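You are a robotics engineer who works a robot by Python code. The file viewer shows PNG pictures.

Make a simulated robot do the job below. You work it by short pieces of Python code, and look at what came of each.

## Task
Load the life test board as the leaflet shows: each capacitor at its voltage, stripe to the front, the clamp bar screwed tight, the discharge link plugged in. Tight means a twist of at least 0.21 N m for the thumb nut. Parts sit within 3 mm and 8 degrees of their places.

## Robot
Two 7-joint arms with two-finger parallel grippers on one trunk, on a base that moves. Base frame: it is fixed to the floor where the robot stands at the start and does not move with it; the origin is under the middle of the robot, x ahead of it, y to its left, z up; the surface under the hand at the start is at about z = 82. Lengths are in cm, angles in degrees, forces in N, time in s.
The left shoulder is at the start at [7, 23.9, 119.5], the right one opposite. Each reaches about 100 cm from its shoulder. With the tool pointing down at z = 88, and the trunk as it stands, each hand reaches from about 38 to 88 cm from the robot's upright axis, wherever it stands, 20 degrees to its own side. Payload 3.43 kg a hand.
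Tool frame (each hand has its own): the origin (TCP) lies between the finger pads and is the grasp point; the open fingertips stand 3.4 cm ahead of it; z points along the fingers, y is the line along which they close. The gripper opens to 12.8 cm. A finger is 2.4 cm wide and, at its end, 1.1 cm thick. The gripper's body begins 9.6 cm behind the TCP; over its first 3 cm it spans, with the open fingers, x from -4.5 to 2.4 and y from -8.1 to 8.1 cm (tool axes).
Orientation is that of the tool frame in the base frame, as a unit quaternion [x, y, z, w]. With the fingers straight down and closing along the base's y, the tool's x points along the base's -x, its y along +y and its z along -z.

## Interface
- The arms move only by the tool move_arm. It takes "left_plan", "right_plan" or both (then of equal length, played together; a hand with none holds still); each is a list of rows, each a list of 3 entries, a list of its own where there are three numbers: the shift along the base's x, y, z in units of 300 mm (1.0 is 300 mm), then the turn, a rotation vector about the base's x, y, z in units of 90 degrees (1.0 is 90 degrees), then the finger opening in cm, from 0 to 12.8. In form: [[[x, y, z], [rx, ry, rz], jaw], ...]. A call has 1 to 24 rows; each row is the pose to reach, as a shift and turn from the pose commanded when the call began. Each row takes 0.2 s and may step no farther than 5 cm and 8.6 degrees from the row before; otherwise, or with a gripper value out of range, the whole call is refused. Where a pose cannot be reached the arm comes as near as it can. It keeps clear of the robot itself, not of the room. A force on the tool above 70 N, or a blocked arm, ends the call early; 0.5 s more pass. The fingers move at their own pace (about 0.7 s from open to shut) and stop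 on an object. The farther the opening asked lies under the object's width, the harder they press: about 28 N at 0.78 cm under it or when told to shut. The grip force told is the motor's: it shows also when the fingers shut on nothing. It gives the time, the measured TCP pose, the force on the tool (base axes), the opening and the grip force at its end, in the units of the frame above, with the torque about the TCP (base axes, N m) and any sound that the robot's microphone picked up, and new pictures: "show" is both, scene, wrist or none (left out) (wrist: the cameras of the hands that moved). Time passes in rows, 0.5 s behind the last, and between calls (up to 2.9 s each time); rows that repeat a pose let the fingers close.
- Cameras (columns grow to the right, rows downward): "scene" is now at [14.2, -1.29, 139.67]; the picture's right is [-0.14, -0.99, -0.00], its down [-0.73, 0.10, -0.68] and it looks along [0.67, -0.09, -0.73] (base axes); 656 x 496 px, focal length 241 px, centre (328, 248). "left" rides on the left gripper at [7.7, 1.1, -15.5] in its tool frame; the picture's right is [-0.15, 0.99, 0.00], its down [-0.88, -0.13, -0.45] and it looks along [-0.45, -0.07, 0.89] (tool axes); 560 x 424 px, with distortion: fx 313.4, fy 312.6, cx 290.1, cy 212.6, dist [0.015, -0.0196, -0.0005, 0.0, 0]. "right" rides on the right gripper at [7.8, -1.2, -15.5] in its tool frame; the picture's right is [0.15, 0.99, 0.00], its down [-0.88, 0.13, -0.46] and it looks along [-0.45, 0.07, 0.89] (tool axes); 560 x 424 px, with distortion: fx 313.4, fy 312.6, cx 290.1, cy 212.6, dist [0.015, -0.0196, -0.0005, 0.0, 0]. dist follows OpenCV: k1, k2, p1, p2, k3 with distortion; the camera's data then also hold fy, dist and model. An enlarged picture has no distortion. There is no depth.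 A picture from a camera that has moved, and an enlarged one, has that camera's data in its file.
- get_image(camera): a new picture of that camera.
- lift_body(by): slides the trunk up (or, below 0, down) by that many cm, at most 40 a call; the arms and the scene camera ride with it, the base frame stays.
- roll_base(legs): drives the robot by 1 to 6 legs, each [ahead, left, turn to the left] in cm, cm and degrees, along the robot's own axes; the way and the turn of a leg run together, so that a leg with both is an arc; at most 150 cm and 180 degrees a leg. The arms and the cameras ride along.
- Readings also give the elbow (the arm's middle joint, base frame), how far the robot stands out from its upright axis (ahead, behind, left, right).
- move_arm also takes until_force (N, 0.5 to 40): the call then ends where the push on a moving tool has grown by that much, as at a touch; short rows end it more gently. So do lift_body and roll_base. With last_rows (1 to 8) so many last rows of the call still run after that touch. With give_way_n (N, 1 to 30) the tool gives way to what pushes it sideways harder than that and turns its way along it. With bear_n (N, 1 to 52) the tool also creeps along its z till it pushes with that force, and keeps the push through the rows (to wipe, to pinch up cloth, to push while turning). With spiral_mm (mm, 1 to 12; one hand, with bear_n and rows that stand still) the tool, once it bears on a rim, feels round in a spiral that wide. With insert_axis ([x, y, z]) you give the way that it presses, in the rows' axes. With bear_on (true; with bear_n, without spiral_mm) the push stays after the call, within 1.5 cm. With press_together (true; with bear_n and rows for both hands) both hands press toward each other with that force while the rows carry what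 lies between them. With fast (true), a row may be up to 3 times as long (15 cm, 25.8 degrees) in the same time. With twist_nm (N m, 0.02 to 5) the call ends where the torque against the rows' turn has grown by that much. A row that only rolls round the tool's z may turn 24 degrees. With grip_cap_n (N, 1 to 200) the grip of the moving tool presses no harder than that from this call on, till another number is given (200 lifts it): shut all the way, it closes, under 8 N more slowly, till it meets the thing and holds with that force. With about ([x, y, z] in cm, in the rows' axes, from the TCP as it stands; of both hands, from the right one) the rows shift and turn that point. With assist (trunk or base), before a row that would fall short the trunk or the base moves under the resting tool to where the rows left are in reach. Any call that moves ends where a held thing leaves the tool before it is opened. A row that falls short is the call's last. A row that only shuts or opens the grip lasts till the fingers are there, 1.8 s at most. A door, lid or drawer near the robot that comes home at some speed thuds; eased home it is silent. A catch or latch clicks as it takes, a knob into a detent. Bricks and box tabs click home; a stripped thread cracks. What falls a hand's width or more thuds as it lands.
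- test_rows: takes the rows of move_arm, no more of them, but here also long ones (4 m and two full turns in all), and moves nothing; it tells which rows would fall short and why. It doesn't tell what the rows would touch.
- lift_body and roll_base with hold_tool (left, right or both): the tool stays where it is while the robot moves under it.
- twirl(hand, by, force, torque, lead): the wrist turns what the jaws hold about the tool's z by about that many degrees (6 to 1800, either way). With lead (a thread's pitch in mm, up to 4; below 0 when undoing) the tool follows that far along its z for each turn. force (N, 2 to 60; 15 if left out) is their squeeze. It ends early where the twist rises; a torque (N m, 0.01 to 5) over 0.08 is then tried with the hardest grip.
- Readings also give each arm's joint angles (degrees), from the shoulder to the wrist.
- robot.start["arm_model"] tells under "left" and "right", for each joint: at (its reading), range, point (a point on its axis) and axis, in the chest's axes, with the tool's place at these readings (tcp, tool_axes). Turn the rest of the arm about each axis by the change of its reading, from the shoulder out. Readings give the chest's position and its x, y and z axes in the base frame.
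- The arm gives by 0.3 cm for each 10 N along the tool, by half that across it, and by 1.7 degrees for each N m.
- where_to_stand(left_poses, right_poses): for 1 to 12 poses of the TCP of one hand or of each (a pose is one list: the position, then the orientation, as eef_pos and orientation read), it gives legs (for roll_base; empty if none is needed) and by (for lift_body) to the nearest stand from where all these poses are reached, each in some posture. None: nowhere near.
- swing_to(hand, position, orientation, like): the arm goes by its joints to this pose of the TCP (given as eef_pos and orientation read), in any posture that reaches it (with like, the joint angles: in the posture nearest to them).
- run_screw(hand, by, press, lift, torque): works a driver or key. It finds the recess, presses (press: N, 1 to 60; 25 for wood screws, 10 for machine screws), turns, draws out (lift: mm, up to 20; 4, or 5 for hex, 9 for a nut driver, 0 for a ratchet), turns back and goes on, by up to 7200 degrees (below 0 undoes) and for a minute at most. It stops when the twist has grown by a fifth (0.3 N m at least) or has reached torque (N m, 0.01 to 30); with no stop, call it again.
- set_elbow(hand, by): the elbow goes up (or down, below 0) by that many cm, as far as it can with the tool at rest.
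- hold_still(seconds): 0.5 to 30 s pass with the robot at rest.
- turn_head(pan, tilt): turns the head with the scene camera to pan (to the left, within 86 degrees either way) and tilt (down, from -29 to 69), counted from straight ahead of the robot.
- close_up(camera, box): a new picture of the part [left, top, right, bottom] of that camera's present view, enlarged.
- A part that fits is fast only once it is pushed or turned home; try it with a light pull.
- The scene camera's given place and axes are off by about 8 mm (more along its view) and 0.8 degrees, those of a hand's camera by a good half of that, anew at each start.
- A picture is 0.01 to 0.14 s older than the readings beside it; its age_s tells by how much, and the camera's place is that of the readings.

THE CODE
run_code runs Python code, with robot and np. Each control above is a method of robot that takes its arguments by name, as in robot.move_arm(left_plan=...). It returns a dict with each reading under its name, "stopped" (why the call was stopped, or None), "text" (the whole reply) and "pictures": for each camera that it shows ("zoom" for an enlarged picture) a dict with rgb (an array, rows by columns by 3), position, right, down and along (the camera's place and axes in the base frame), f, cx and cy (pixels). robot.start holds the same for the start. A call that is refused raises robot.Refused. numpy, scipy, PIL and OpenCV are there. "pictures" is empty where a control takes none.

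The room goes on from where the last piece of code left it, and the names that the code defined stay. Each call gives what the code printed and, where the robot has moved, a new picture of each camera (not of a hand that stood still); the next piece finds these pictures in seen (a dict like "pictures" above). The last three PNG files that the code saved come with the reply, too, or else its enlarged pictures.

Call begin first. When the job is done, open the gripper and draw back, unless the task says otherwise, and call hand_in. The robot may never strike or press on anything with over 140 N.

Request:
begin()

```text
The code runs in /workdir/runs/start0.
time_s: 0.0
left_eef_pos: [50.25, 14.08, 120.36]
left_orientation: [0.0, 1.0, -0.001, 0.0]
left_ft_force: [0.7, 0.0, 0.6]
left_moment: [-0.02, -0.03, 0.02]
left_width: 12.8
left_gripper_force: 0.1
left_joint angles: [102.2, 31.5, -65.4, 109.1, -68.5, 114.8, -95.3]
left_elbow: [43.8, 44.16, 129.05]
right_eef_pos: [63.95, -37.51, 117.03]
right_orientation: [0.0, 1.0, 0.0, -0.001]
right_ft_force: [-0.1, -0.5, -1.0]
right_moment: [-0.06, 0.02, 0.02]
right_width: 12.81
right_gripper_force: 0.1
right_joint angles: [100.7, 47.6, -73.1, 83.2, -85.4, 115.3, -142.3]
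right_elbow: [37.45, -53.65, 126.17]
trunk travel left (down, up): [-67.5, 26.5]
robot x, y, heading: [-0.1, -0.02, -0.0]
stands out: [69.8, 29.9, 51.6, 61.6]
chest position: [0.48, -0.08, 119.44]
chest axes: [[1.0, 0.0, -0.0043], [0.0, 1.0, 0.0007], [0.0043, -0.0007, 1.0]]
head pan, tilt: [-7.8, 47.1]
at 0 s; pictures: scene, right, left
```

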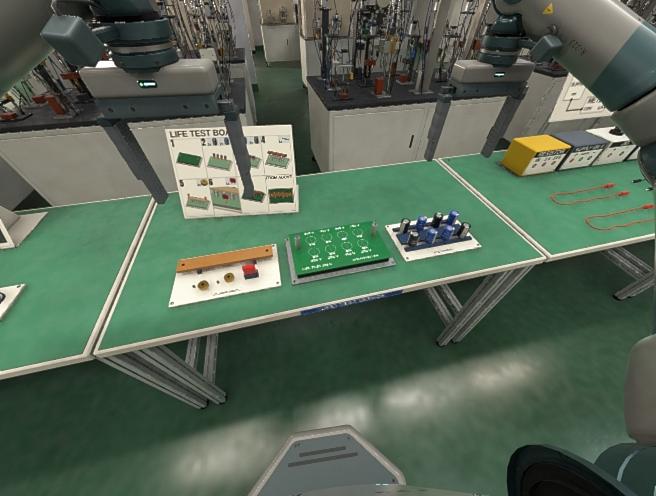

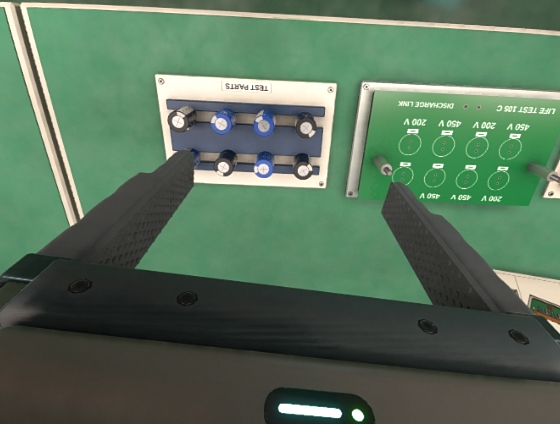

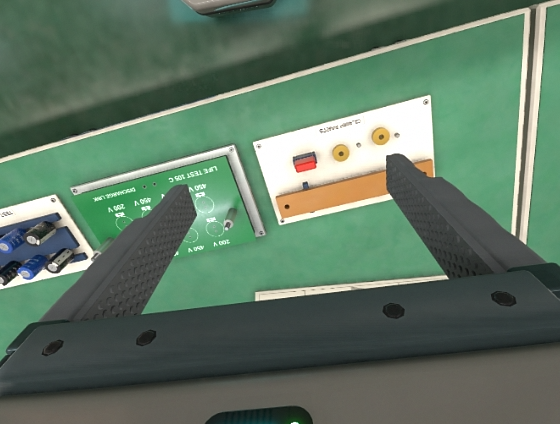

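```python
import cv2, json
from PIL import Image
print(robot.start.keys())
print(robot.start['arm_model'])
for k,v in robot.start['pictures'].items(): print(k,{a:b for a,b in v.items() if a!='rgb'})
r=robot.close_up(camera='scene',box=[160,115,310,225]); print(r['text'])
Image.fromarray(r['pictures']['zoom']['rgb']).save('a.png')
r=robot.close_up(camera='scene',box=[275,205,405,300])
Image.fromarray(r['pictures']['zoom']['rgb']).save('b.png')
r=robot.close_up(camera='scene',box=[160,230,290,320])
Image.fromarray(r['pictures']['zoom']['rgb']).save('c.png')
print({a:b for a,b in r['pictures']['zoom'].items() if a!='rgb'}, r['pictures']['zoom']['rgb'].shape)
```

```text
dict_keys(['stopped', 'text', 'time_s', 'left_eef_pos', 'left_orientation', 'left_ft_force', 'left_moment', 'left_width', 'left_gripper_force', 'left_joint angles', 'left_elbow', 'right_eef_pos', 'right_orientation', 'right_ft_force', 'right_moment', 'right_width', 'right_gripper_force', 'right_joint angles', 'right_elbow', 'trunk travel left (down, up)', 'robot x, y, heading', 'stands out', 'chest position', 'chest axes', 'head pan, tilt', 'pictures', 'arm_model'])
{'left': {'at': [102.18, 31.52, -65.37, 109.13, -68.46, 114.84, -95.29], 'range': [[-66.0, 170.0], [-23.0, 147.0], [-147.0, 147.0], [2.0, 144.0], [-164.0, 164.0], [-115.0, 115.0], [-172.0, 172.0]], 'point': [[6.48, 16.41, 0.05], [6.48, 24.03, 0.05], [17.18, 30.75, 2.4], [43.37, 43.9, 9.55], [47.21, 34.96, 15.2], [49.06, 14.28, 24.85], [49.1, 14.28, 19.35]], 'axis': [[0.0, -1.0, 0.0007], [-0.2152, 0.0007, 0.9766], [-0.8325, -0.5229, -0.1831], [0.4083, -0.3558, -0.8406], [-0.0809, 0.9032, -0.4216], [0.9957, 0.0927, 0.0077], [-0.0078, 0.0009, 1.0]], 'slides': [False, False, False, False, False, False, False], 'tcp': [49.24, 14.26, 1.25], 'tool_axes':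 [[-1.0, -0.0005, -0.0078], [-0.0004, 1.0, -0.0009], [0.0078, -0.0009, -1.0]]}, 'right': {'at': [100.74, 47.59, -73.08, 83.17, -85.36, 115.29, -142.28], 'range': [[-66.0, 170.0], [-23.0, 147.0], [-147.0, 147.0], [2.0, 144.0], [-164.0, 164.0], [-115.0, 115.0], [-172.0, 172.0]], 'point': [[6.48, -16.24, 0.08], [6.48, -23.86, 0.08], [14.99, -33.35, 1.74], [36.93, -53.38, 6.98], [46.5, -50.06, 11.89], [62.8, -37.4, 21.78], [62.84, -37.41, 16.28]], 'axis': [[0.0, -1.0, 0.0007], [0.1905, -0.0007, -0.9817], [0.6621, -0.7382, 0.129], [-0.3932, -0.1956, 0.8984], [0.7122, 0.5532, 0.4321], [-0.6114, 0.7913, -0.0053], [0.0076, -0.0008, -1.0]], 'slides': [False, False, False, False, False, False, False], 'tcp': [62.98, -37.42, -1.82], 'tool_axes': [[-1.0, 0.0004, -0.0076], [0.0004, 1.0, -0.0008], [0.0076, -0.0008, -1.0]]}}
scene {'position': array([ 14.2 ,  -1.29, 139.67]), 'right': array([-1.366e-01, -9.906e-01, -1.000e-04]), 'down': array([-0.7281,  0.1005, -0.6781]), 'along': array([ 0.6717, -0.0925, -0.735 ]), 'f': 241.1, 'cx': 328.0, 'cy': 248.0, 'age_s': 0.078}
right {'position': array([ 56.32, -38.77, 132.58]), 'right': array([-0.1453,  0.9894,  0.0011]), 'down': array([0.8813, 0.129 , 0.4548]), 'along': array([ 0.4498,  0.0671, -0.8907]), 'f': 313.4, 'cx': 290.1, 'cy': 212.6, 'fy': 312.6, 'dist': array([ 0.015 , -0.0196, -0.0005,  0.    ,  0.    ]), 'model': 'radial', 'age_s': 0.061}
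left {'position': array([ 42.52,  15.13, 135.75]), 'right': array([ 1.473e-01,  9.891e-01, -6.000e-04]), 'down': array([ 0.8799, -0.1307,  0.4569]), 'along': array([ 0.4519, -0.0678, -0.8895]), 'f': 313.4, 'cx': 290.1, 'cy': 212.6, 'fy': 312.6, 'dist': array([ 0.015 , -0.0196, -0.0005,  0.    ,  0.    ]), 'model': 'radial', 'age_s': 0.09}
4.37 times; it has an f, cx and cy of its own
{'position': array([ 14.2 ,  -1.29, 139.67]), 'right': array([-1.366e-01, -9.906e-01, -1.000e-04]), 'down': array([-0.7281,  0.1005, -0.6781]), 'along': array([ 0.6717, -0.0925, -0.735 ]), 'f': 1216.4, 'cx': 847.8, 'cy': 111.8, 'age_s': 0.078} (496, 656, 3)
at 0 s; pictures: a.png, b.png, c.png
```

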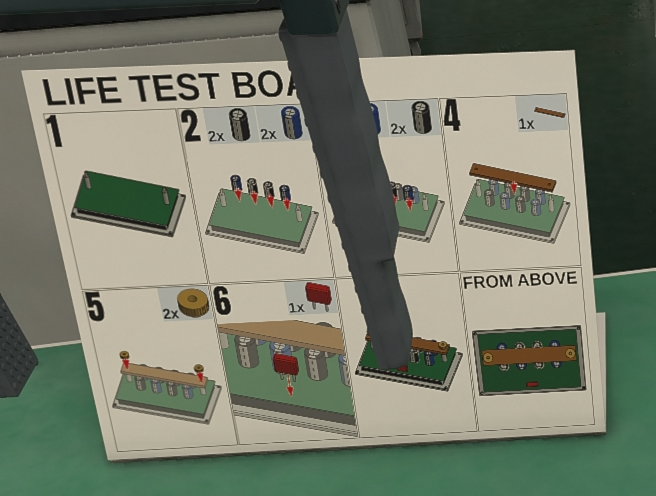

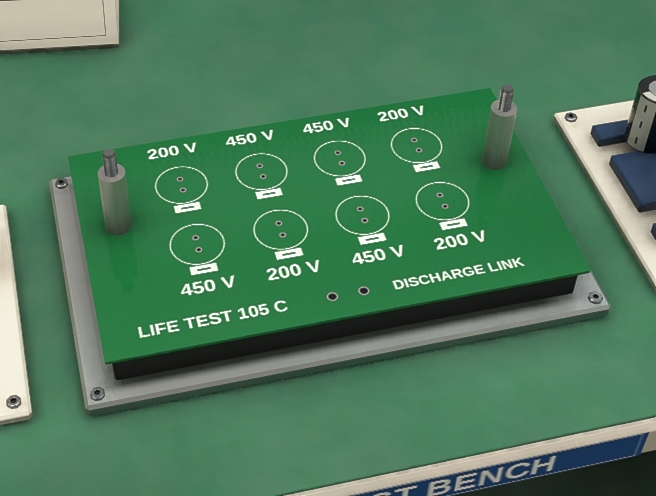

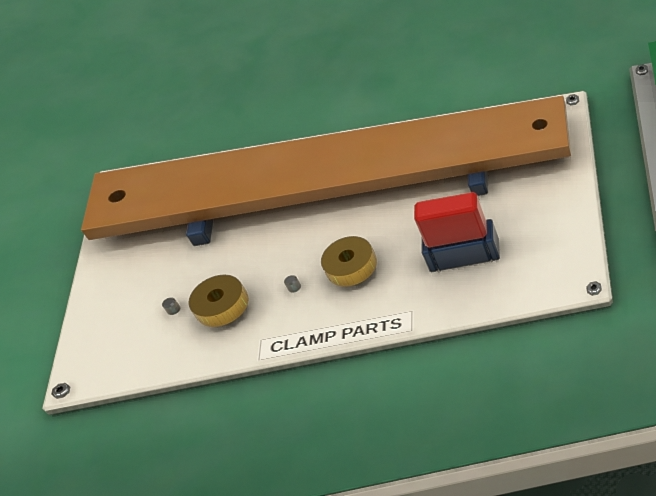

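```python
r=robot.close_up(camera='scene',box=[380,195,490,275])
Image.fromarray(r['pictures']['zoom']['rgb']).save('a.png')
r=robot.close_up(camera='right',box=[150,60,350,210])
Image.fromarray(r['pictures']['zoom']['rgb']).save('b.png')
print({a:b for a,b in r['pictures']['zoom'].items() if a!='rgb'}, r['pictures']['zoom']['rgb'].shape)
r=robot.close_up(camera='right',box=[340,60,560,225])
Image.fromarray(r['pictures']['zoom']['rgb']).save('c.png')
```

```text
{'position': array([ 56.32, -38.77, 132.58]), 'right': array([-0.1453,  0.9894,  0.0011]), 'down': array([0.8813, 0.129 , 0.4548]), 'along': array([ 0.4498,  0.0671, -0.8907]), 'f': 877.9, 'cx': 391.8, 'cy': 427.0, 'age_s': 0.061} (420, 560, 3)
at 0 s; pictures: a.png, b.png, c.png
```

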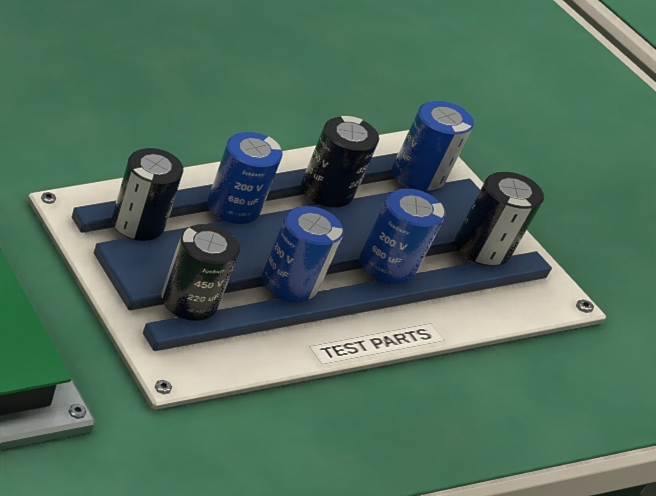

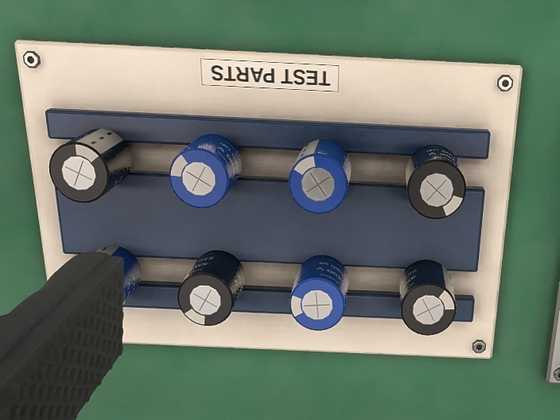

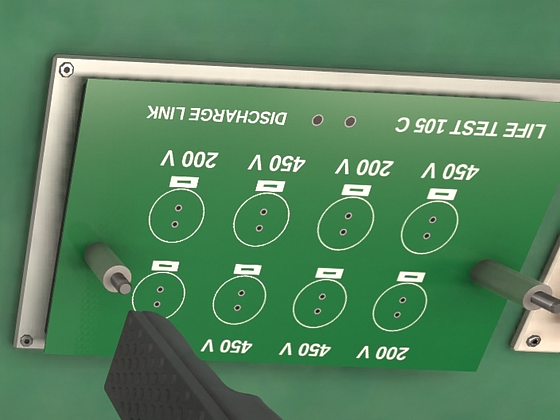

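```python
lib = r'''
import numpy as np, cv2
from PIL import Image, ImageDraw
from scipy.spatial.transform import Rotation as Rot
np.set_printoptions(precision=3,suppress=True,linewidth=160)
S={'last':None}
def save(p,name):
    Image.fromarray(p['rgb'] if isinstance(p,dict) else p).save(name)
def meta(p): return {a:b for a,b in p.items() if a!='rgb'}
def axes(p):
    M=np.array([p['right'],p['down'],p['along']],float).T
    u,s,vt=np.linalg.svd(M); return u@vt
def Kd(p):
    K=np.array([[p['f'],0,p['cx']],[0,p.get('fy',p['f']),p['cy']],[0,0,1.]])
    return K,np.array(p.get('dist',np.zeros(5)),float)
def ray(p,uv):
    K,d=Kd(p)
    n=cv2.undistortPoints(np.array(uv,float).reshape(1,1,2),K,d).ravel()
    v=axes(p)@np.array([n[0],n[1],1.]); return np.array(p['position'],float),v/np.linalg.norm(v)
def onz(p,uv,z):
    o,v=ray(p,uv); return o+v*(z-o[2])/v[2]
def proj(p,X):
    K,d=Kd(p); X=np.atleast_2d(np.array(X,float))
    c=(X-np.array(p['position']))@axes(p)
    uv,_=cv2.projectPoints(c,np.zeros(3),np.zeros(3),K,d); return uv.reshape(-1,2).squeeze()
def tri(obs):
    A=np.zeros((3,3));b=np.zeros(3);R=[]
    for p,uv in obs:
        o,v=ray(p,uv);M=np.eye(3)-np.outer(v,v);A+=M;b+=M@o;R.append((o,M))
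    X=np.linalg.solve(A,b); return X,[float(np.linalg.norm(M@(X-o))) for o,M in R]
def upd(r):
    if 'left_eef_pos' in r or 'right_eef_pos' in r:
        if S['last'] is None: S['last']={}
        S['last'].update({k:v for k,v in r.items() if k!='pictures'})
    return r
def pose(h):
    r=S['last']; return np.array(r[h+'_eef_pos'],float),Rot.from_quat(r[h+'_orientation'])
def brief(r,h):
    print(h,'t',r.get('time_s'),'pos',np.array(r[h+'_eef_pos']),'q',np.array(r[h+'_orientation']),'F',r[h+'_ft_force'],'M',r[h+'_moment'],'w',r[h+'_width'],'g',r[h+'_gripper_force'],'stop',r['stopped'])
    for l in r['text'].split('\n'):
        if not (l.startswith(('left_','right_','time_s','trunk travel','robot x','stands out','chest','head pan'))) and l.strip(): print('   >',l)
def Rdown(yaw=0,pitch=0):
    # tool down; yaw about base z ; pitch about base y before yaw
    return Rot.from_euler('z',yaw,degrees=True)*Rot.from_euler('y',pitch,degrees=True)*Rot.from_quat([0,1,0,0])
'''
open('/workdir/lib.py','w').write(lib); exec(lib)
upd(robot.start)
JAW={'left':12.8,'right':12.8}
def rel(h,d=(0,0,0),rv=(0,0,0),jaw=None,step=4.0,astep=8.0,n=None,hold=0,quiet=False,**kw):
    d=np.array(d,float);rv=np.array(rv,float)
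    if jaw is None: jaw=JAW[h]
    N=n or int(max(1,np.ceil(np.linalg.norm(d)/step),np.ceil(np.linalg.norm(rv)/astep)))
    rows=[[list(d*(i+1)/N/30),list(rv*(i+1)/N/90),float(jaw)] for i in range(N)]
    rows+=[rows[-1]]*hold
    r=upd(robot.move_arm(**{h+'_plan':rows},**kw)); JAW[h]=jaw
    if not quiet: brief(r,h)
    return r
def goto(h,p=None,R=None,jaw=None,**kw):
    p0,R0=pose(h)
    d=np.zeros(3) if p is None else np.array(p,float)-p0
    rv=np.zeros(3) if R is None else (R*R0.inv()).as_rotvec(degrees=True)
    return rel(h,d,rv,jaw,**kw)
P0={k:v for k,v in robot.start['pictures'].items()}
r=rel('left',(-3,16,0))
print(r['text'])
r=robot.close_up(camera='scene',box=[160,115,310,225]); save(r['pictures']['zoom'],'a.png')
r=robot.close_up(camera='scene',box=[195,130,280,185]); save(r['pictures']['zoom'],'b.png')
r=robot.close_up(camera='scene',box=[225,170,305,220]); save(r['pictures']['zoom'],'c.png')
```

```text
left t 1.6 pos [ 47.25  30.29 120.36] q [ 0.     1.    -0.002 -0.001] F [-0.1, 0.9, -0.2] M [-0.01, 0.02, -0.03] w 12.8 g 0.0 stop None
   > left joints allow a turn about the tool's z of: [60.0, -310.0]
time_s: 1.6
left_eef_pos: [47.25, 30.29, 120.36]
left_orientation: [0.0, 1.0, -0.002, -0.001]
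left_ft_force: [-0.1, 0.9, -0.2]
left_moment: [-0.01, 0.02, -0.03]
left_width: 12.8
left_gripper_force: 0.0
left_joint angles: [119.9, 55.8, -87.5, 115.0, -62.4, 106.7, -116.2]
left_elbow: [30.18, 57.48, 133.01]
right_eef_pos: [63.92, -37.65, 116.94]
right_orientation: [0.0, 1.0, 0.0, -0.001]
right_ft_force: [-0.4, 0.3, 0.3]
right_moment: [0.02, 0.0, 0.05]
right_width: 12.81
right_gripper_force: 0.0
right_joint angles: [100.6, 47.6, -73.1, 83.1, -85.4, 115.2, -142.4]
right_elbow: [37.45, -53.65, 126.17]
left joints allow a turn about the tool's z of: [60.0, -310.0]
trunk travel left (down, up): [-67.5, 26.5]
robot x, y, heading: [-0.1, -0.02, -0.0]
stands out: [69.8, 29.9, 64.8, 61.5]
chest position: [0.46, 0.09, 119.48]
chest axes: [[1.0, 0.0, -0.004], [0.0, 1.0, 0.0], [0.004, 0.0, 1.0]]
head pan, tilt: [-7.8, 47.1]
at 2 s; pictures: scene, left, a.png, b.png, c.png
```

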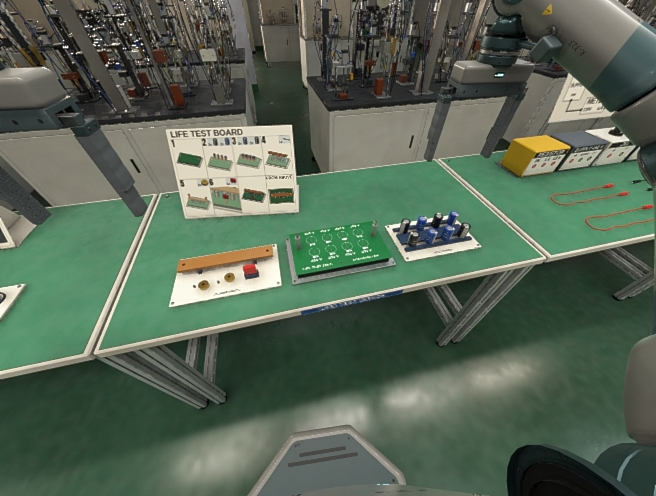

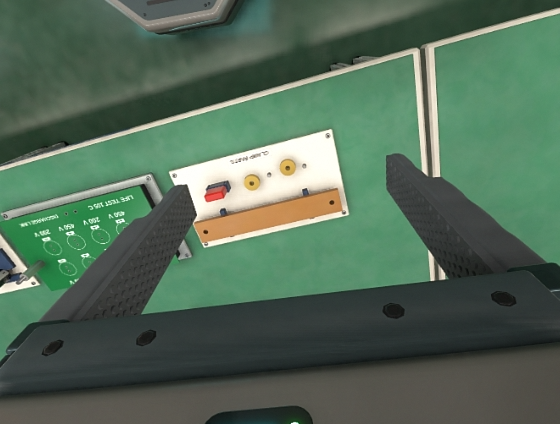

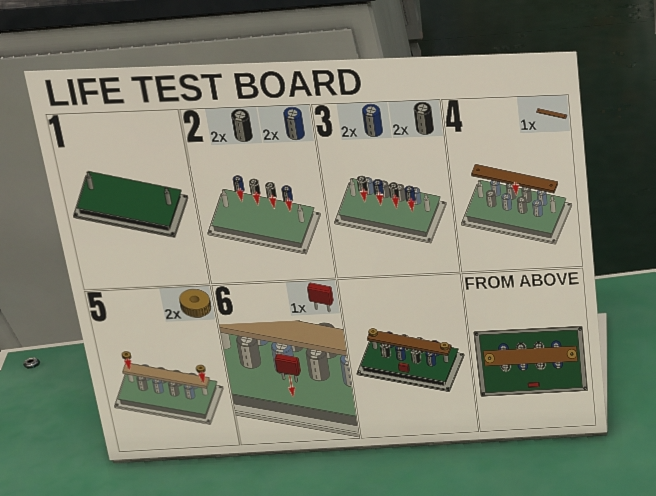

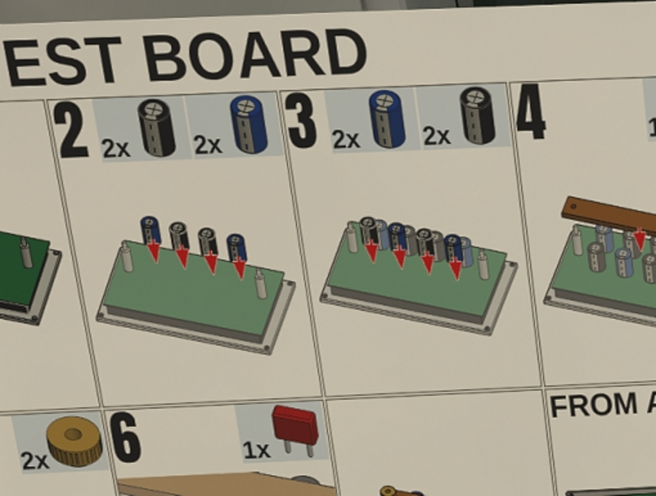

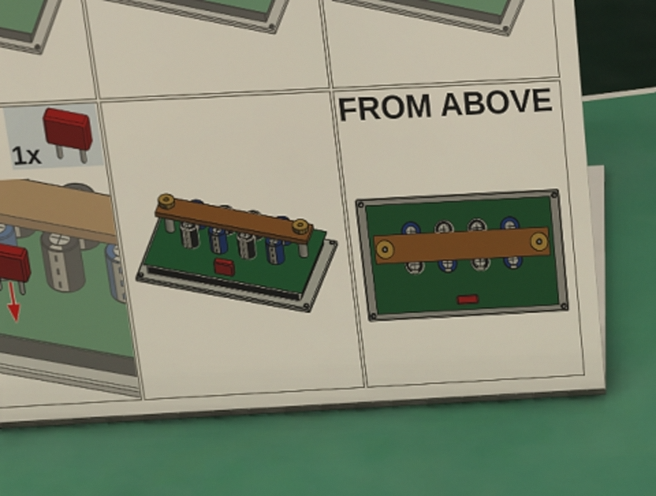

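```python
zs=robot.close_up(camera='scene',box=[275,205,405,300])['pictures']['zoom']
zr=robot.close_up(camera='right',box=[340,60,560,225])['pictures']['zoom']
zt=robot.close_up(camera='scene',box=[380,195,490,275])['pictures']['zoom']
zrt=robot.close_up(camera='right',box=[150,60,350,210])['pictures']['zoom']
zc=robot.close_up(camera='scene',box=[160,230,290,320])['pictures']['zoom']
zl=robot.close_up(camera='left',box=[160,115,360,265])['pictures']['zoom']
save(zs,'a.png');save(zr,'b.png');save(zl,'c.png')
for n,a,b in [('linkL',(332,296),(350,121)),('linkR',(364,290),(317,120)),('postR',(506,90),(125,289)),('FL',(199,250),(429,219)),('FR',(446,207),(178,208))]:
    print(n,tri([(zs,a),(zr,b)]))
for n,a,b in [('capFL',(211,242),(436,190)),('capFR',(514,189),(80,173)),('capBL',(155,164),(427,307)),('screwFL',(163,386),(505,83))]:
    print(n,tri([(zt,a),(zrt,b)]))
```

```text
linkL (array([ 58.908, -10.811,  84.759]), [0.5611375321925689, 0.5611375321925808])
linkR (array([ 59.113, -12.735,  84.767]), [0.5855584896104707, 0.5855584896104666])
postR (array([ 68.721, -23.069,  90.842]), [0.6250704392233296, 0.6250704392233334])
FL (array([63.702, -3.515, 84.573]), [0.506670099352143, 0.5066700993521582])
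FR (array([ 65.124, -19.074,  84.76 ]), [0.6545837320577913, 0.6545837320578033])
capFL (array([ 64.951, -35.404,  87.221]), [0.6674548812716495, 0.6674548812716855])
capFR (array([ 66.824, -53.476,  86.917]), [0.7025436216165376, 0.7025436216165144])
capBL (array([ 71.217, -34.754,  87.298]), [0.5551966890577893, 0.5551966890577975])
screwFL (array([ 59.892, -32.237,  81.876]), [0.64859879516117, 0.6485987951611678])
at 2 s; pictures: a.png, b.png, c.png
```

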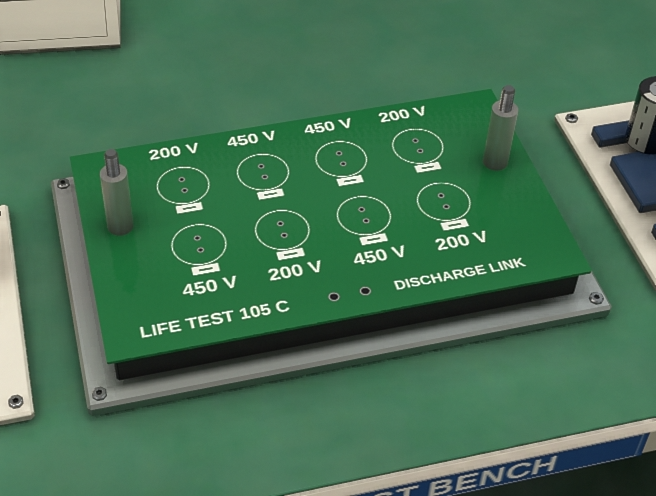

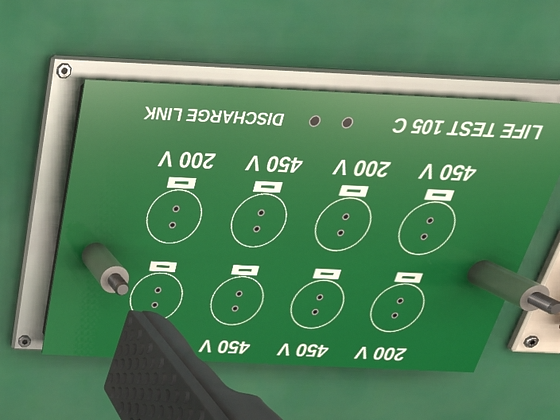

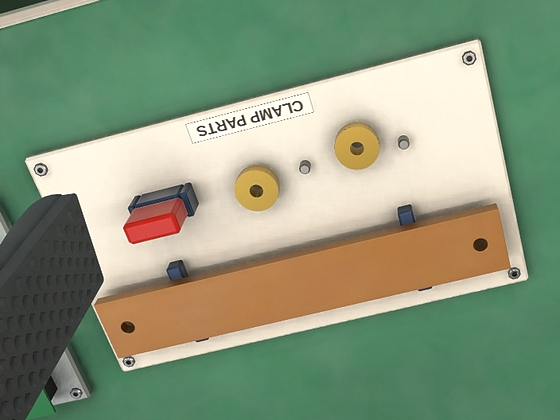

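```python
def img(cam): return robot.get_image(camera=cam)['pictures'][cam]
def zoomuv(cam,uv,zoom):
    W,H=(656,496) if cam=='scene' else (560,424)
    w,h=W/zoom,H/zoom
    l=float(np.clip(uv[0]-w/2,0,W-w));t=float(np.clip(uv[1]-h/2,0,H-h))
    return robot.close_up(camera=cam,box=[int(l),int(t),int(l+w),int(t+h)])['pictures']['zoom']
def shot(cam,X,zoom,p=None):
    p=p or img(cam)
    return zoomuv(cam,proj(p,X),zoom)
r=goto('right',(68,-12,104),Rdown(0))
print(r['text'])
p=img('right'); z=shot('right',(65,-11,84.7),2.5,p); save(z,'a.png'); print(meta(p),meta(z))
```

```text
right t 4.6 pos [ 68.03 -11.72 104.13] q [ 0.     1.     0.    -0.001] F [0.2, 0.3, 0.1] M [0.0, -0.01, 0.02] w 12.81 g 0.0 stop None
   > right joints allow a turn about the tool's z of: [300.0, -50.0]
time_s: 4.6
left_eef_pos: [47.16, 30.34, 120.34]
left_orientation: [0.0, 1.0, -0.001, -0.001]
left_ft_force: [-0.8, 0.1, 0.1]
left_moment: [-0.01, 0.03, 0.02]
left_width: 12.8
left_gripper_force: 0.1
left_joint angles: [121.1, 55.9, -88.9, 115.1, -62.1, 106.2, -116.5]
left_elbow: [29.8, 57.48, 133.49]
right_eef_pos: [68.03, -11.72, 104.13]
right_orientation: [0.0, 1.0, 0.0, -0.001]
right_ft_force: [0.2, 0.3, 0.1]
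right_moment: [0.0, -0.01, 0.02]
right_width: 12.81
right_gripper_force: 0.0
right_joint angles: [97.0, 24.3, -88.3, 82.3, -84.4, 95.3, -121.6]
right_elbow: [47.1, -38.8, 124.73]
right joints allow a turn about the tool's z of: [300.0, -50.0]
trunk travel left (down, up): [-67.5, 26.5]
robot x, y, heading: [-0.1, -0.02, -0.0]
stands out: [73.3, 29.9, 64.9, 45.8]
chest position: [0.45, 0.04, 119.45]
chest axes: [[1.0, 0.0001, -0.0042], [-0.0001, 1.0, -0.0008], [0.0042, 0.0008, 1.0]]
head pan, tilt: [-7.8, 47.1]
{'position': array([ 60.11, -12.83, 119.65]), 'right': array([-0.145,  0.989, -0.   ]), 'down': array([0.881, 0.129, 0.456]), 'along': array([ 0.451,  0.066, -0.89 ]), 'f': 313.4, 'cx': 290.1, 'cy': 212.6, 'fy': 312.6, 'dist': array([ 0.015, -0.02 , -0.001,  0.   ,  0.   ]), 'model': 'radial', 'age_s': 0.072} {'position': array([ 60.11, -12.83, 119.65]), 'right': array([-0.145,  0.989, -0.   ]), 'down': array([0.881, 0.129, 0.456]), 'along': array([ 0.451,  0.066, -0.89 ]), 'f': 779.5, 'cx': 255.4, 'cy': 476.1, 'age_s': 0.072}
at 5 s; pictures: scene, right, a.png
```

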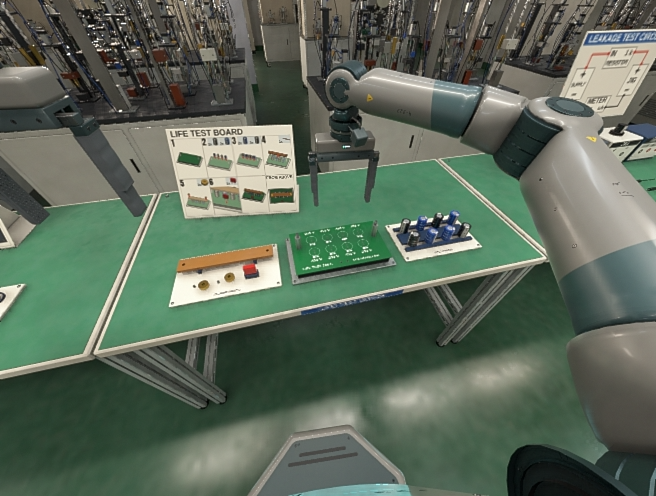

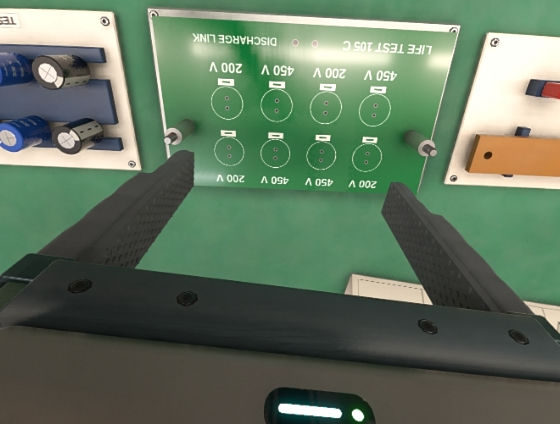

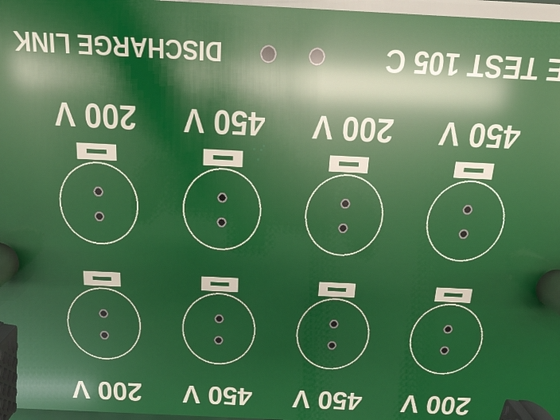

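```python
uvs=[(98,191),(99,216),(222,198),(221,222),(345,204),(343,228),(467,210),(463,234),(103,313),(104,335),(219,319),(219,340),(334,324),(332,345),(448,329),(444,350),(268,54),(317,56)]
H0=np.array([onz(z,u,84.7) for u in uvs]);print(H0)
def rect(p,c,half,res,z=None,yaw=0):
    # top view about c (3d), size 2*half cm ; image right = -y, image up = +x (rotated by yaw)
    hx,hy=(half,half) if np.isscalar(half) else half
    nx,ny=int(2*hx/res),int(2*hy/res)
    u,v=np.meshgrid((np.arange(ny)-(ny-1)/2)*res,(np.arange(nx)-(nx-1)/2)*res)
    ca,sa=np.cos(np.radians(yaw)),np.sin(np.radians(yaw))
    lx,ly=-v,-u
    X=np.stack([c[0]+ca*lx-sa*ly,c[1]+sa*lx+ca*ly,np.full_like(u,c[2])],-1)
    uv=proj(p,X.reshape(-1,3)).reshape(nx,ny,2).astype(np.float32)
    return cv2.remap(p['rgb'],uv[...,0],uv[...,1],cv2.INTER_CUBIC),X
def findhole(p,X,rad,search=0.3,dbg=None):
    res=0.01
    uv=proj(p,X);Hh,Ww=p['rgb'].shape[:2]
    if not(12<uv[0]<Ww-12 and 12<uv[1]<Hh-12): return None
    im,G=rect(p,X,rad+search+0.12,res); f=im.astype(np.float32)+4
    g=(f[...,1]-f[...,0])/(f[...,1]+f[...,0])
    g=cv2.GaussianBlur(g,(0,0),1.5)
    bg=np.median(g)
    if bg<0.08: return None
    n=int(rad/res+10);yy,xx=np.mgrid[-n:n+1,-n:n+1];rr=np.hypot(xx,yy)*res
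    T=-(1/(1+np.exp((rr-rad)/0.015))).astype(np.float32)
    m=cv2.matchTemplate(g,T,cv2.TM_CCOEFF_NORMED)
    i,j=np.unravel_index(m.argmax(),m.shape)
    if m[i,j]<0.8 or i in(0,m.shape[0]-1) or j in (0,m.shape[1]-1): return None
    di=0.5*(m[i-1,j]-m[i+1,j])/(m[i-1,j]-2*m[i,j]+m[i+1,j]);dj=0.5*(m[i,j-1]-m[i,j+1])/(m[i,j-1]-2*m[i,j]+m[i,j+1])
    Y=G[i+n,j+n]+np.array([-di*res,-dj*res,0])
    return proj(p,Y),Y,m[i,j]
RAD=[0.2]*16+[0.32]*2
for X,rd in zip(H0,RAD): print(findhole(z,X,rd))
z6=shot('right',H0[2],6,p);save(rect(z6,H0[2],3,0.01)[0],'a.png')
```

```text
[[ 65.341 -18.814  84.7  ]
 [ 66.355 -18.716  84.7  ]
 [ 64.856 -13.573  84.7  ]
 [ 65.839 -13.492  84.7  ]
 [ 64.333  -8.342  84.7  ]
 [ 65.319  -8.232  84.7  ]
 [ 63.813  -3.118  84.7  ]
 [ 64.808  -3.023  84.7  ]
 [ 70.575 -18.303  84.7  ]
 [ 71.599 -18.199  84.7  ]
 [ 70.083 -13.047  84.7  ]
 [ 71.065 -12.924  84.7  ]
 [ 69.549  -7.808  84.7  ]
 [ 70.54   -7.709  84.7  ]
 [ 69.018  -2.582  84.7  ]
 [ 70.019  -2.509  84.7  ]
 [ 59.239 -12.458  84.7  ]
 [ 59.027 -10.534  84.7  ]]
(array([ 97.795, 191.034]), array([ 65.343, -18.822,  84.7  ]), np.float32(0.97717285))
(array([ 98.873, 215.901]), array([ 66.352, -18.722,  84.7  ]), np.float32(0.9766541))
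(array([221.853, 197.18 ]), array([ 64.824, -13.584,  84.7  ]), np.float32(0.96907187))
(array([221.095, 221.909]), array([ 65.834, -13.488,  84.7  ]), np.float32(0.966))
(array([344.89 , 203.177]), array([64.301, -8.353, 84.7  ]), np.float32(0.9766455))
(array([342.546, 227.704]), array([65.309, -8.254, 84.7  ]), np.float32(0.9755953))
(array([467.093, 209.254]), array([63.783, -3.123, 84.7  ]), np.float32(0.9760296))
(array([463.12, 233.57]), array([64.789, -3.023, 84.7  ]), np.float32(0.97279686))
(array([103.033, 313.072]), array([ 70.578, -18.302,  84.7  ]), np.float32(0.97173136))
(array([103.962, 334.613]), array([ 71.581, -18.202,  84.7  ]), np.float32(0.9722321))
(array([218.624, 318.345]), array([ 70.055, -13.068,  84.7  ]), np.float32(0.9678097))
(array([218.059, 339.768]), array([ 71.06 , -12.969,  84.7  ]), np.float32(0.9683572))
(array([333.516, 323.595]), array([69.533, -7.833, 84.7  ]), np.float32(0.9626797))
(array([331.467, 344.909]), array([70.539, -7.735, 84.7  ]), np.float32(0.9626189))
(array([447.493, 328.802]), array([69.012, -2.608, 84.7  ]), np.float32(0.96686465))
(array([444.02 , 350.021]), array([70.02 , -2.508, 84.7  ]), np.float32(0.9615974))
None
None
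at 5 s; pictures: a.png
```

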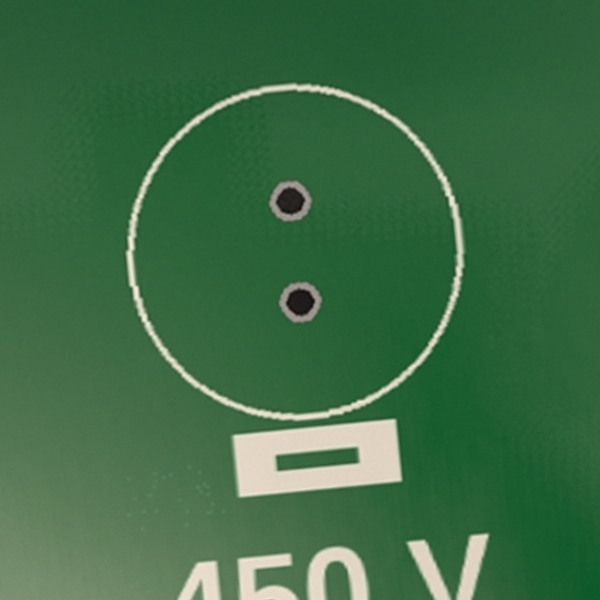

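```python
H0=np.array([findhole(z,X,rd)[1] if findhole(z,X,rd) else X for X,rd in zip(H0,RAD)])
C=H0[:16].mean(0);print(C)
VIEWS=[]
def calview(h,store):
    p=img(h)
    zz=[shot(h,c,3.5,p) for c in (H0[[0,1,2,3,8,9,10,11]].mean(0),H0[[4,5,6,7,12,13,14,15]].mean(0),H0[[2,4,16,17]].mean(0))]
    store.append(dict(p=p,z=zz,pose=pose(h),j=S['last'][h+'_joint angles']))
calview('right',VIEWS)
def fwd(yaw): return np.array([np.cos(np.radians(yaw)),np.sin(np.radians(yaw)),0])
for yaw,hh in [(35,15),(0,13),(-45,15),(-90,14)]:
    r=goto('right',C+fwd(yaw)*2.0+[0,0,hh],Rdown(yaw),hold=2); print(r['right_joint angles'])
    calview('right',VIEWS)
save(VIEWS[-1]['z'][0],'a.png')
```

```text
[ 67.682 -10.662  84.7  ]
right t 6.3 pos [69.17 -9.7  99.8 ] q [-0.301  0.954 -0.001  0.003] F [0.5, 0.6, 0.0] M [0.03, -0.03, 0.01] w 12.81 g 0.1 stop None
   > right joints allow a turn about the tool's z of: [330.0, -10.0]
[93.1, 21.5, -88.7, 79.5, -88.0, 92.7, -157.1]
right t 7.9 pos [ 69.86 -10.64  97.62] q [ 0.     1.     0.001 -0.003] F [0.0, 0.6, -0.2] M [-0.01, 0.0, -0.04] w 12.81 g 0.0 stop None
   > right joints allow a turn about the tool's z of: [300.0, -40.0]
[93.0, 22.0, -91.1, 78.3, -87.3, 90.4, -123.7]
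right t 9.7 pos [ 69.08 -12.02  99.78] q [ 0.384  0.923 -0.003  0.002] F [-0.1, -0.4, 0.5] M [0.02, -0.02, 0.01] w 12.81 g 0.1 stop None
   > right joints allow a turn about the tool's z of: [250.0, -90.0]
[94.8, 23.9, -90.9, 80.8, -86.3, 91.8, -78.0]
right t 11.5 pos [ 67.68 -12.83  98.61] q [0.706 0.708 0.001 0.   ] F [-0.2, -0.2, 1.1] M [0.01, -0.01, -0.02] w 12.81 g 0.0 stop None
   > right joints allow a turn about the tool's z of: [200.0, -140.0]
[94.1, 26.1, -92.1, 85.0, -86.5, 89.7, -31.4]
at 11 s; pictures: scene, right, a.png
```

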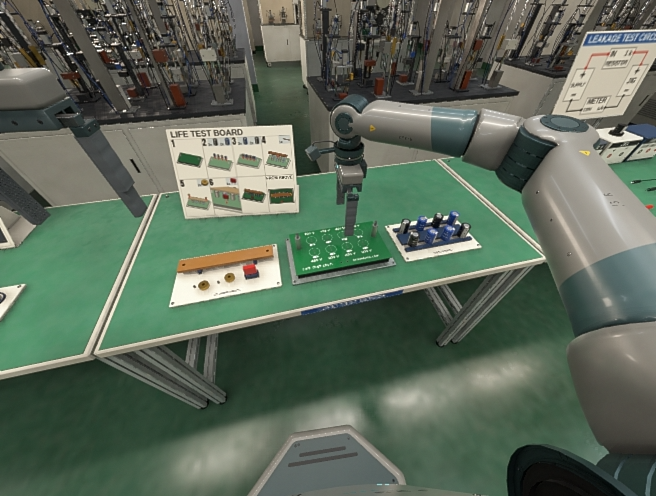

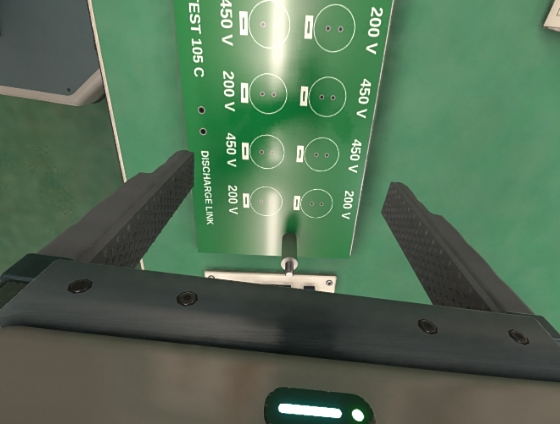

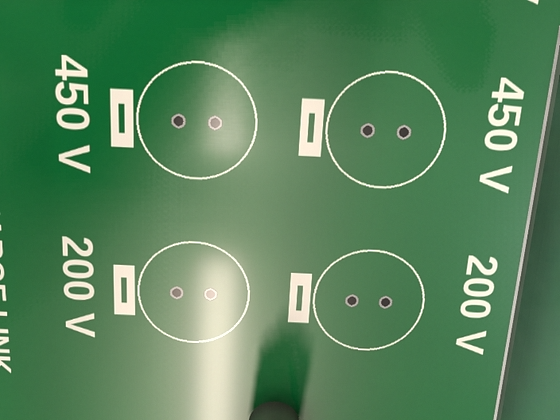

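```python
for yaw,hh,pt,back in [(-135,16,0,2),(-180,14,0,2),(-225,17,0,2),(-180,22,0,0),(-135,15,-15,-2),(-90,16,15,6),(-90,15,-20,-4),(-45,22,0,0),(0,16,15,6),(0,14,-20,-3),(0,11,0,2)]:
    r=goto('right',C+fwd(yaw)*back+[0,0,hh],Rdown(yaw,pt),hold=2); print(r['right_joint angles'])
    calview('right',VIEWS)
ims=[cv2.resize(v['p']['rgb'],(280,212)) for v in VIEWS]
save(np.vstack([np.hstack(ims[i*4:i*4+4]) for i in range(4)]),'a.png')
```

```text
right t 13.2 pos [ 66.16 -12.02 100.84] q [0.924 0.382 0.    0.004] F [0.0, -0.4, 0.3] M [-0.01, -0.03, 0.0] w 12.81 g 0.0 stop None
   > right joints allow a turn about the tool's z of: [160.0, -180.0]
[96.1, 26.1, -92.0, 87.6, -85.0, 91.1, 16.4]
right t 15.1 pos [ 65.75 -10.52  98.44] q [ 1.     0.     0.002 -0.001] F [-0.3, -0.3, -0.2] M [-0.02, 0.01, -0.01] w 12.81 g 0.1 stop None
   > right joints allow a turn about the tool's z of: [110.0, -230.0]
[95.1, 25.1, -93.9, 88.5, -85.7, 88.1, 63.2]
right t 16.8 pos [ 66.25  -9.27 101.78] q [ 0.924 -0.382  0.001  0.   ] F [0.5, -0.4, -0.4] M [0.03, 0.01, -0.01] w 12.81 g 0.1 stop None
   > right joints allow a turn about the tool's z of: [60.0, -270.0]
[98.0, 23.2, -93.6, 86.0, -82.9, 89.9, 107.5]
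right t 18.5 pos [ 67.78 -10.73 106.83] q [ 1.     0.002 -0.002  0.002] F [-0.4, -0.2, 0.3] M [0.02, -0.01, 0.02] w 12.81 g 0.0 stop None
   > right joints allow a turn about the tool's z of: [110.0, -230.0]
[100.9, 22.9, -90.7, 81.3, -80.8, 95.1, 58.5]
right t 20.2 pos [68.88 -9.12 99.75] q [ 0.917  0.377 -0.121  0.047] F [0.2, 0.8, 0.6] M [-0.02, -0.03, -0.01] w 12.81 g 0.1 stop None
   > right joints allow a turn about the tool's z of: [170.0, -170.0]
[94.9, 11.9, -94.3, 63.8, -82.2, 103.7, 7.3]
right t 22.2 pos [ 67.69 -16.71 100.61] q [ 0.702  0.7    0.093 -0.092] F [-0.5, 0.2, -0.2] M [-0.01, 0.01, 0.0] w 12.81 g 0.0 stop None
   > right joints allow a turn about the tool's z of: [210.0, -130.0]
[89.1, 36.2, -82.2, 86.8, -81.8, 85.4, -39.4]
right t 24.4 pos [67.86 -6.63 99.72] q [ 0.696  0.696 -0.124  0.125] F [0.8, 0.0, -0.5] M [-0.01, -0.05, 0.02] w 12.81 g 0.0 stop None
   > right joints allow a turn about the tool's z of: [200.0, -140.0]
[98.1, 8.8, -99.6, 73.6, -89.2, 102.2, -26.9]
right t 26.4 pos [ 67.6  -10.79 106.67] q [ 0.383  0.924  0.001 -0.001] F [-0.1, -0.5, -0.6] M [0.01, 0.01, 0.02] w 12.81 g 0.0 stop None
   > right joints allow a turn about the tool's z of: [250.0, -90.0]
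[99.5, 23.2, -88.0, 81.4, -82.2, 96.7, -76.1]
right t 28.2 pos [ 73.66 -10.73 100.75] q [-0.002  0.991 -0.002 -0.131] F [0.4, 0.3, -0.4] M [0.0, 0.05, 0.0] w 12.81 g 0.0 stop None
   > right joints allow a turn about the tool's z of: [320.0, -20.0]
[93.0, 8.8, -88.4, 43.6, -80.8, 105.8, -143.9]
right t 29.9 pos [ 64.65 -10.6   98.62] q [0.001 0.985 0.002 0.174] F [0.1, 0.5, 0.0] M [0.03, -0.05, 0.01] w 12.81 g 0.0 stop None
   > right joints allow a turn about the tool's z of: [290.0, -70.0]
[92.4, 30.5, -91.7, 108.1, -108.0, 84.3, -101.3]
right t 31.2 pos [ 69.57 -10.75  95.82] q [-0.001  1.    -0.001 -0.001] F [0.3, -0.4, -0.8] M [-0.01, 0.06, -0.02] w 12.81 g 0.0 stop None
   > right joints allow a turn about the tool's z of: [290.0, -40.0]
[89.9, 22.2, -90.5, 78.8, -90.1, 89.5, -123.4]
at 31 s; pictures: scene, right, a.png
```

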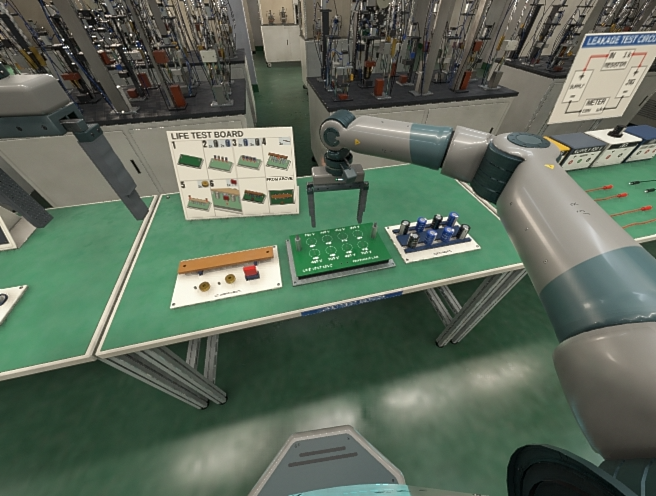

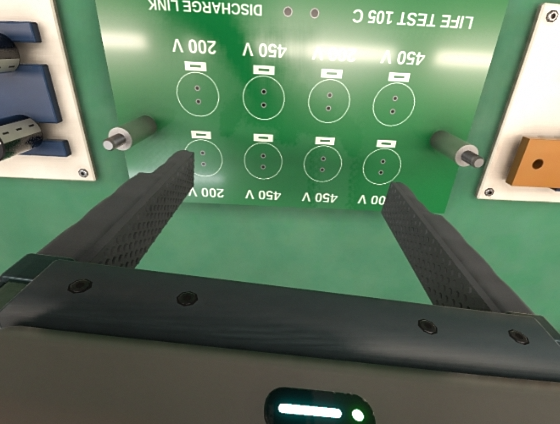

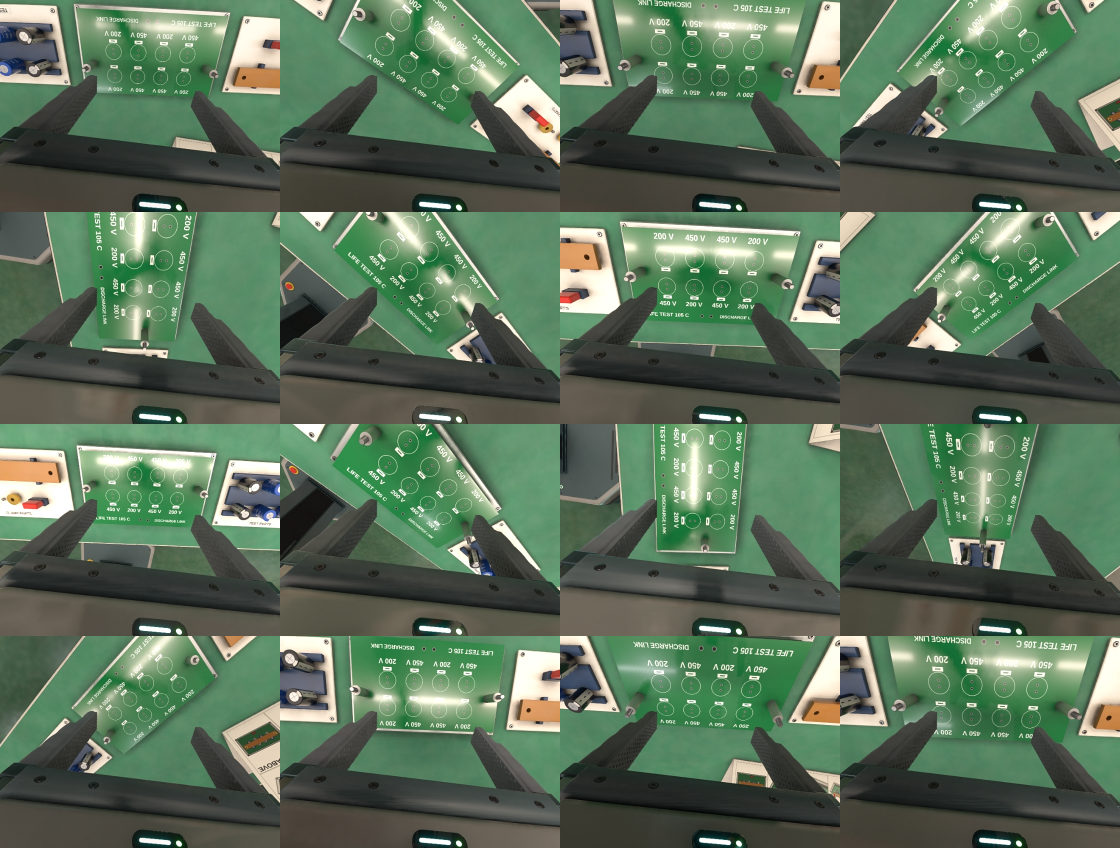

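```python
from scipy.optimize import least_squares
BY=5.7
def findsock(p,c,search=1.3):
    res=0.025
    uv=proj(p,c);Hh,Ww=p['rgb'].shape[:2]
    if not(30<uv[0]<Ww-30 and 30<uv[1]<Hh-30): return None
    im,G=rect(p,c,1.9+search,res,yaw=BY); f=im.astype(np.float32)+4
    g=(f[...,1]-f[...,0])/(f[...,1]+f[...,0]); g=g-cv2.GaussianBlur(g,(0,0),10)
    n=int(1.8/res);yy,xx=np.mgrid[-n:n+1,-n:n+1]*res
    T=-((np.hypot(xx,yy-.5)<.2)|(np.hypot(xx,yy+.5)<.2)|(abs(np.hypot(xx,yy)-1.64)<.04)).astype(np.float32)
    m=cv2.matchTemplate(cv2.GaussianBlur(g,(0,0),1.5),cv2.GaussianBlur(T,(0,0),1.5),cv2.TM_CCOEFF_NORMED)
    i,j=np.unravel_index(m.argmax(),m.shape)
    return G[i+n,j+n]-c,m[i,j]
def detect(v,Hs,coarse=True):
    obs=[]
    for zz in v['z']:
        sh=np.zeros(3)
        if coarse:
            ss=[findsock(zz,(Hs[2*k]+Hs[2*k+1])/2) for k in range(8)]
            ss=[s[0] for s in ss if s and s[1]>0.45]
            if not ss: continue
            sh=np.median(ss,0)
        for k in range(18):
            f=findhole(zz,Hs[k]+sh,RAD[k],0.25)
            if f and f[2]>0.9: obs.append((zz,k,f[0]))
    return obs
for v in VIEWS:
    v['obs']=detect(v,H0); print(len(v['obs']),np.mean([onz(a,c,84.7)-H0[b] for a,b,c in v['obs']],0))
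def corr(p,x):
    q=dict(p);A=axes(p)
    q['position']=np.array(p['position'])+A@x[:3]
    A=A@Rot.from_rotvec(x[3:6]).as_matrix();q['right'],q['down'],q['along']=A.T
    return q
def model(b):
    cx,cy,cz,yaw,px,py,pp,lx,lp=b
    L=[(sx*px/2+t*pp/2,(j-1.5)*py) for sx in(-1,1) for j in range(4) for t in(-1,1)]+[(lx,-lp/2),(lx,lp/2)]
    L=np.array(L);ca,sa=np.cos(np.radians(yaw)),np.sin(np.radians(yaw))
    return np.stack([cx+ca*L[:,0]-sa*L[:,1],cy+sa*L[:,0]+ca*L[:,1],np.full(18,cz)],1)
def resid(x,VS):
    Hs=model(x[6:15]);out=[]
    for v in VS:
        for zz in v['z']:
            o=[(k,uv) for a,k,uv in v['obs'] if a is zz]
            if not o: continue
            q=corr(zz,x[:6]);X=Hs[[k for k,_ in o]]
            d=np.linalg.norm(X-q['position'],axis=1)[:,None]
            out.append(((proj(q,X).reshape(-1,2)-np.array([u for _,u in o]))*d/zz['f']).ravel())
    return np.concatenate(out)
x0=np.r_[np.zeros(6),C,5.7,5.2,5.2,1.0,-8.5,1.9]
sol=least_squares(resid,x0,args=(VIEWS,),loss='soft_l1',f_scale=0.05);XR=sol.x
print(XR[:3],np.degrees(XR[3:6]),XR[6:],resid(XR,VIEWS).std())
HB=model(XR[6:])
for v in VIEWS:
    d=np.array([onz(corr(a,XR),c,XR[8])-HB[b] for a,b,c in v['obs']]);print(d.mean(0),d.std(0))
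```

```text
32 [0.007 0.006 0.   ]
24 [-0.046  0.016  0.   ]
22 [-0.046  0.118  0.   ]
23 [0.074 0.112 0.   ]
16 [ 0.176 -0.126  0.   ]
19 [ 0.148 -0.134  0.   ]
18 [ 0.138 -0.105  0.   ]
20 [ 0.076 -0.03   0.   ]
32 [ 0.064 -0.19   0.   ]
27 [-0.088 -0.265  0.   ]
14 [0.206 0.309 0.   ]
22 [ 0.267 -0.486  0.   ]
29 [0.124 0.085 0.   ]
23 [-0.243  0.042  0.   ]
22 [ 0.336 -0.014  0.   ]
22 [0.095 0.081 0.   ]
[-0.072  0.515 -0.883] [ 0.053 -0.349  0.98 ] [ 67.737 -10.708  85.778   4.635   5.245   5.25    1.01   -8.571   1.919] 0.05727604911571183
[-0.001 -0.072  0.   ] [0.002 0.002 0.   ]
[-0.013  0.001  0.   ] [0.009 0.005 0.   ]
[-0.06   0.061  0.   ] [0.008 0.008 0.   ]
[-0.029  0.067  0.   ] [0.012 0.008 0.   ]
[ 0.012 -0.12   0.   ] [0.005 0.004 0.   ]
[-0.009 -0.036  0.   ] [0.006 0.007 0.   ]
[0.035 0.045 0.   ] [0.01  0.018 0.   ]
[0.06  0.107 0.   ] [0.006 0.003 0.   ]
[-0.014 -0.023  0.   ] [0.009 0.017 0.   ]
[-0.035  0.024  0.   ] [0.022 0.006 0.   ]
[0.051 0.042 0.   ] [0.022 0.022 0.   ]
[ 0.095 -0.055  0.   ] [0.018 0.022 0.   ]
[0.005 0.024 0.   ] [0.007 0.015 0.   ]
[ 0.023 -0.009  0.   ] [0.008 0.007 0.   ]
[-0.088 -0.077  0.   ] [0.018 0.016 0.   ]
[0.084 0.018 0.   ] [0.025 0.034 0.   ]
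at 31 s; pictures: none, as the robot has not moved
```

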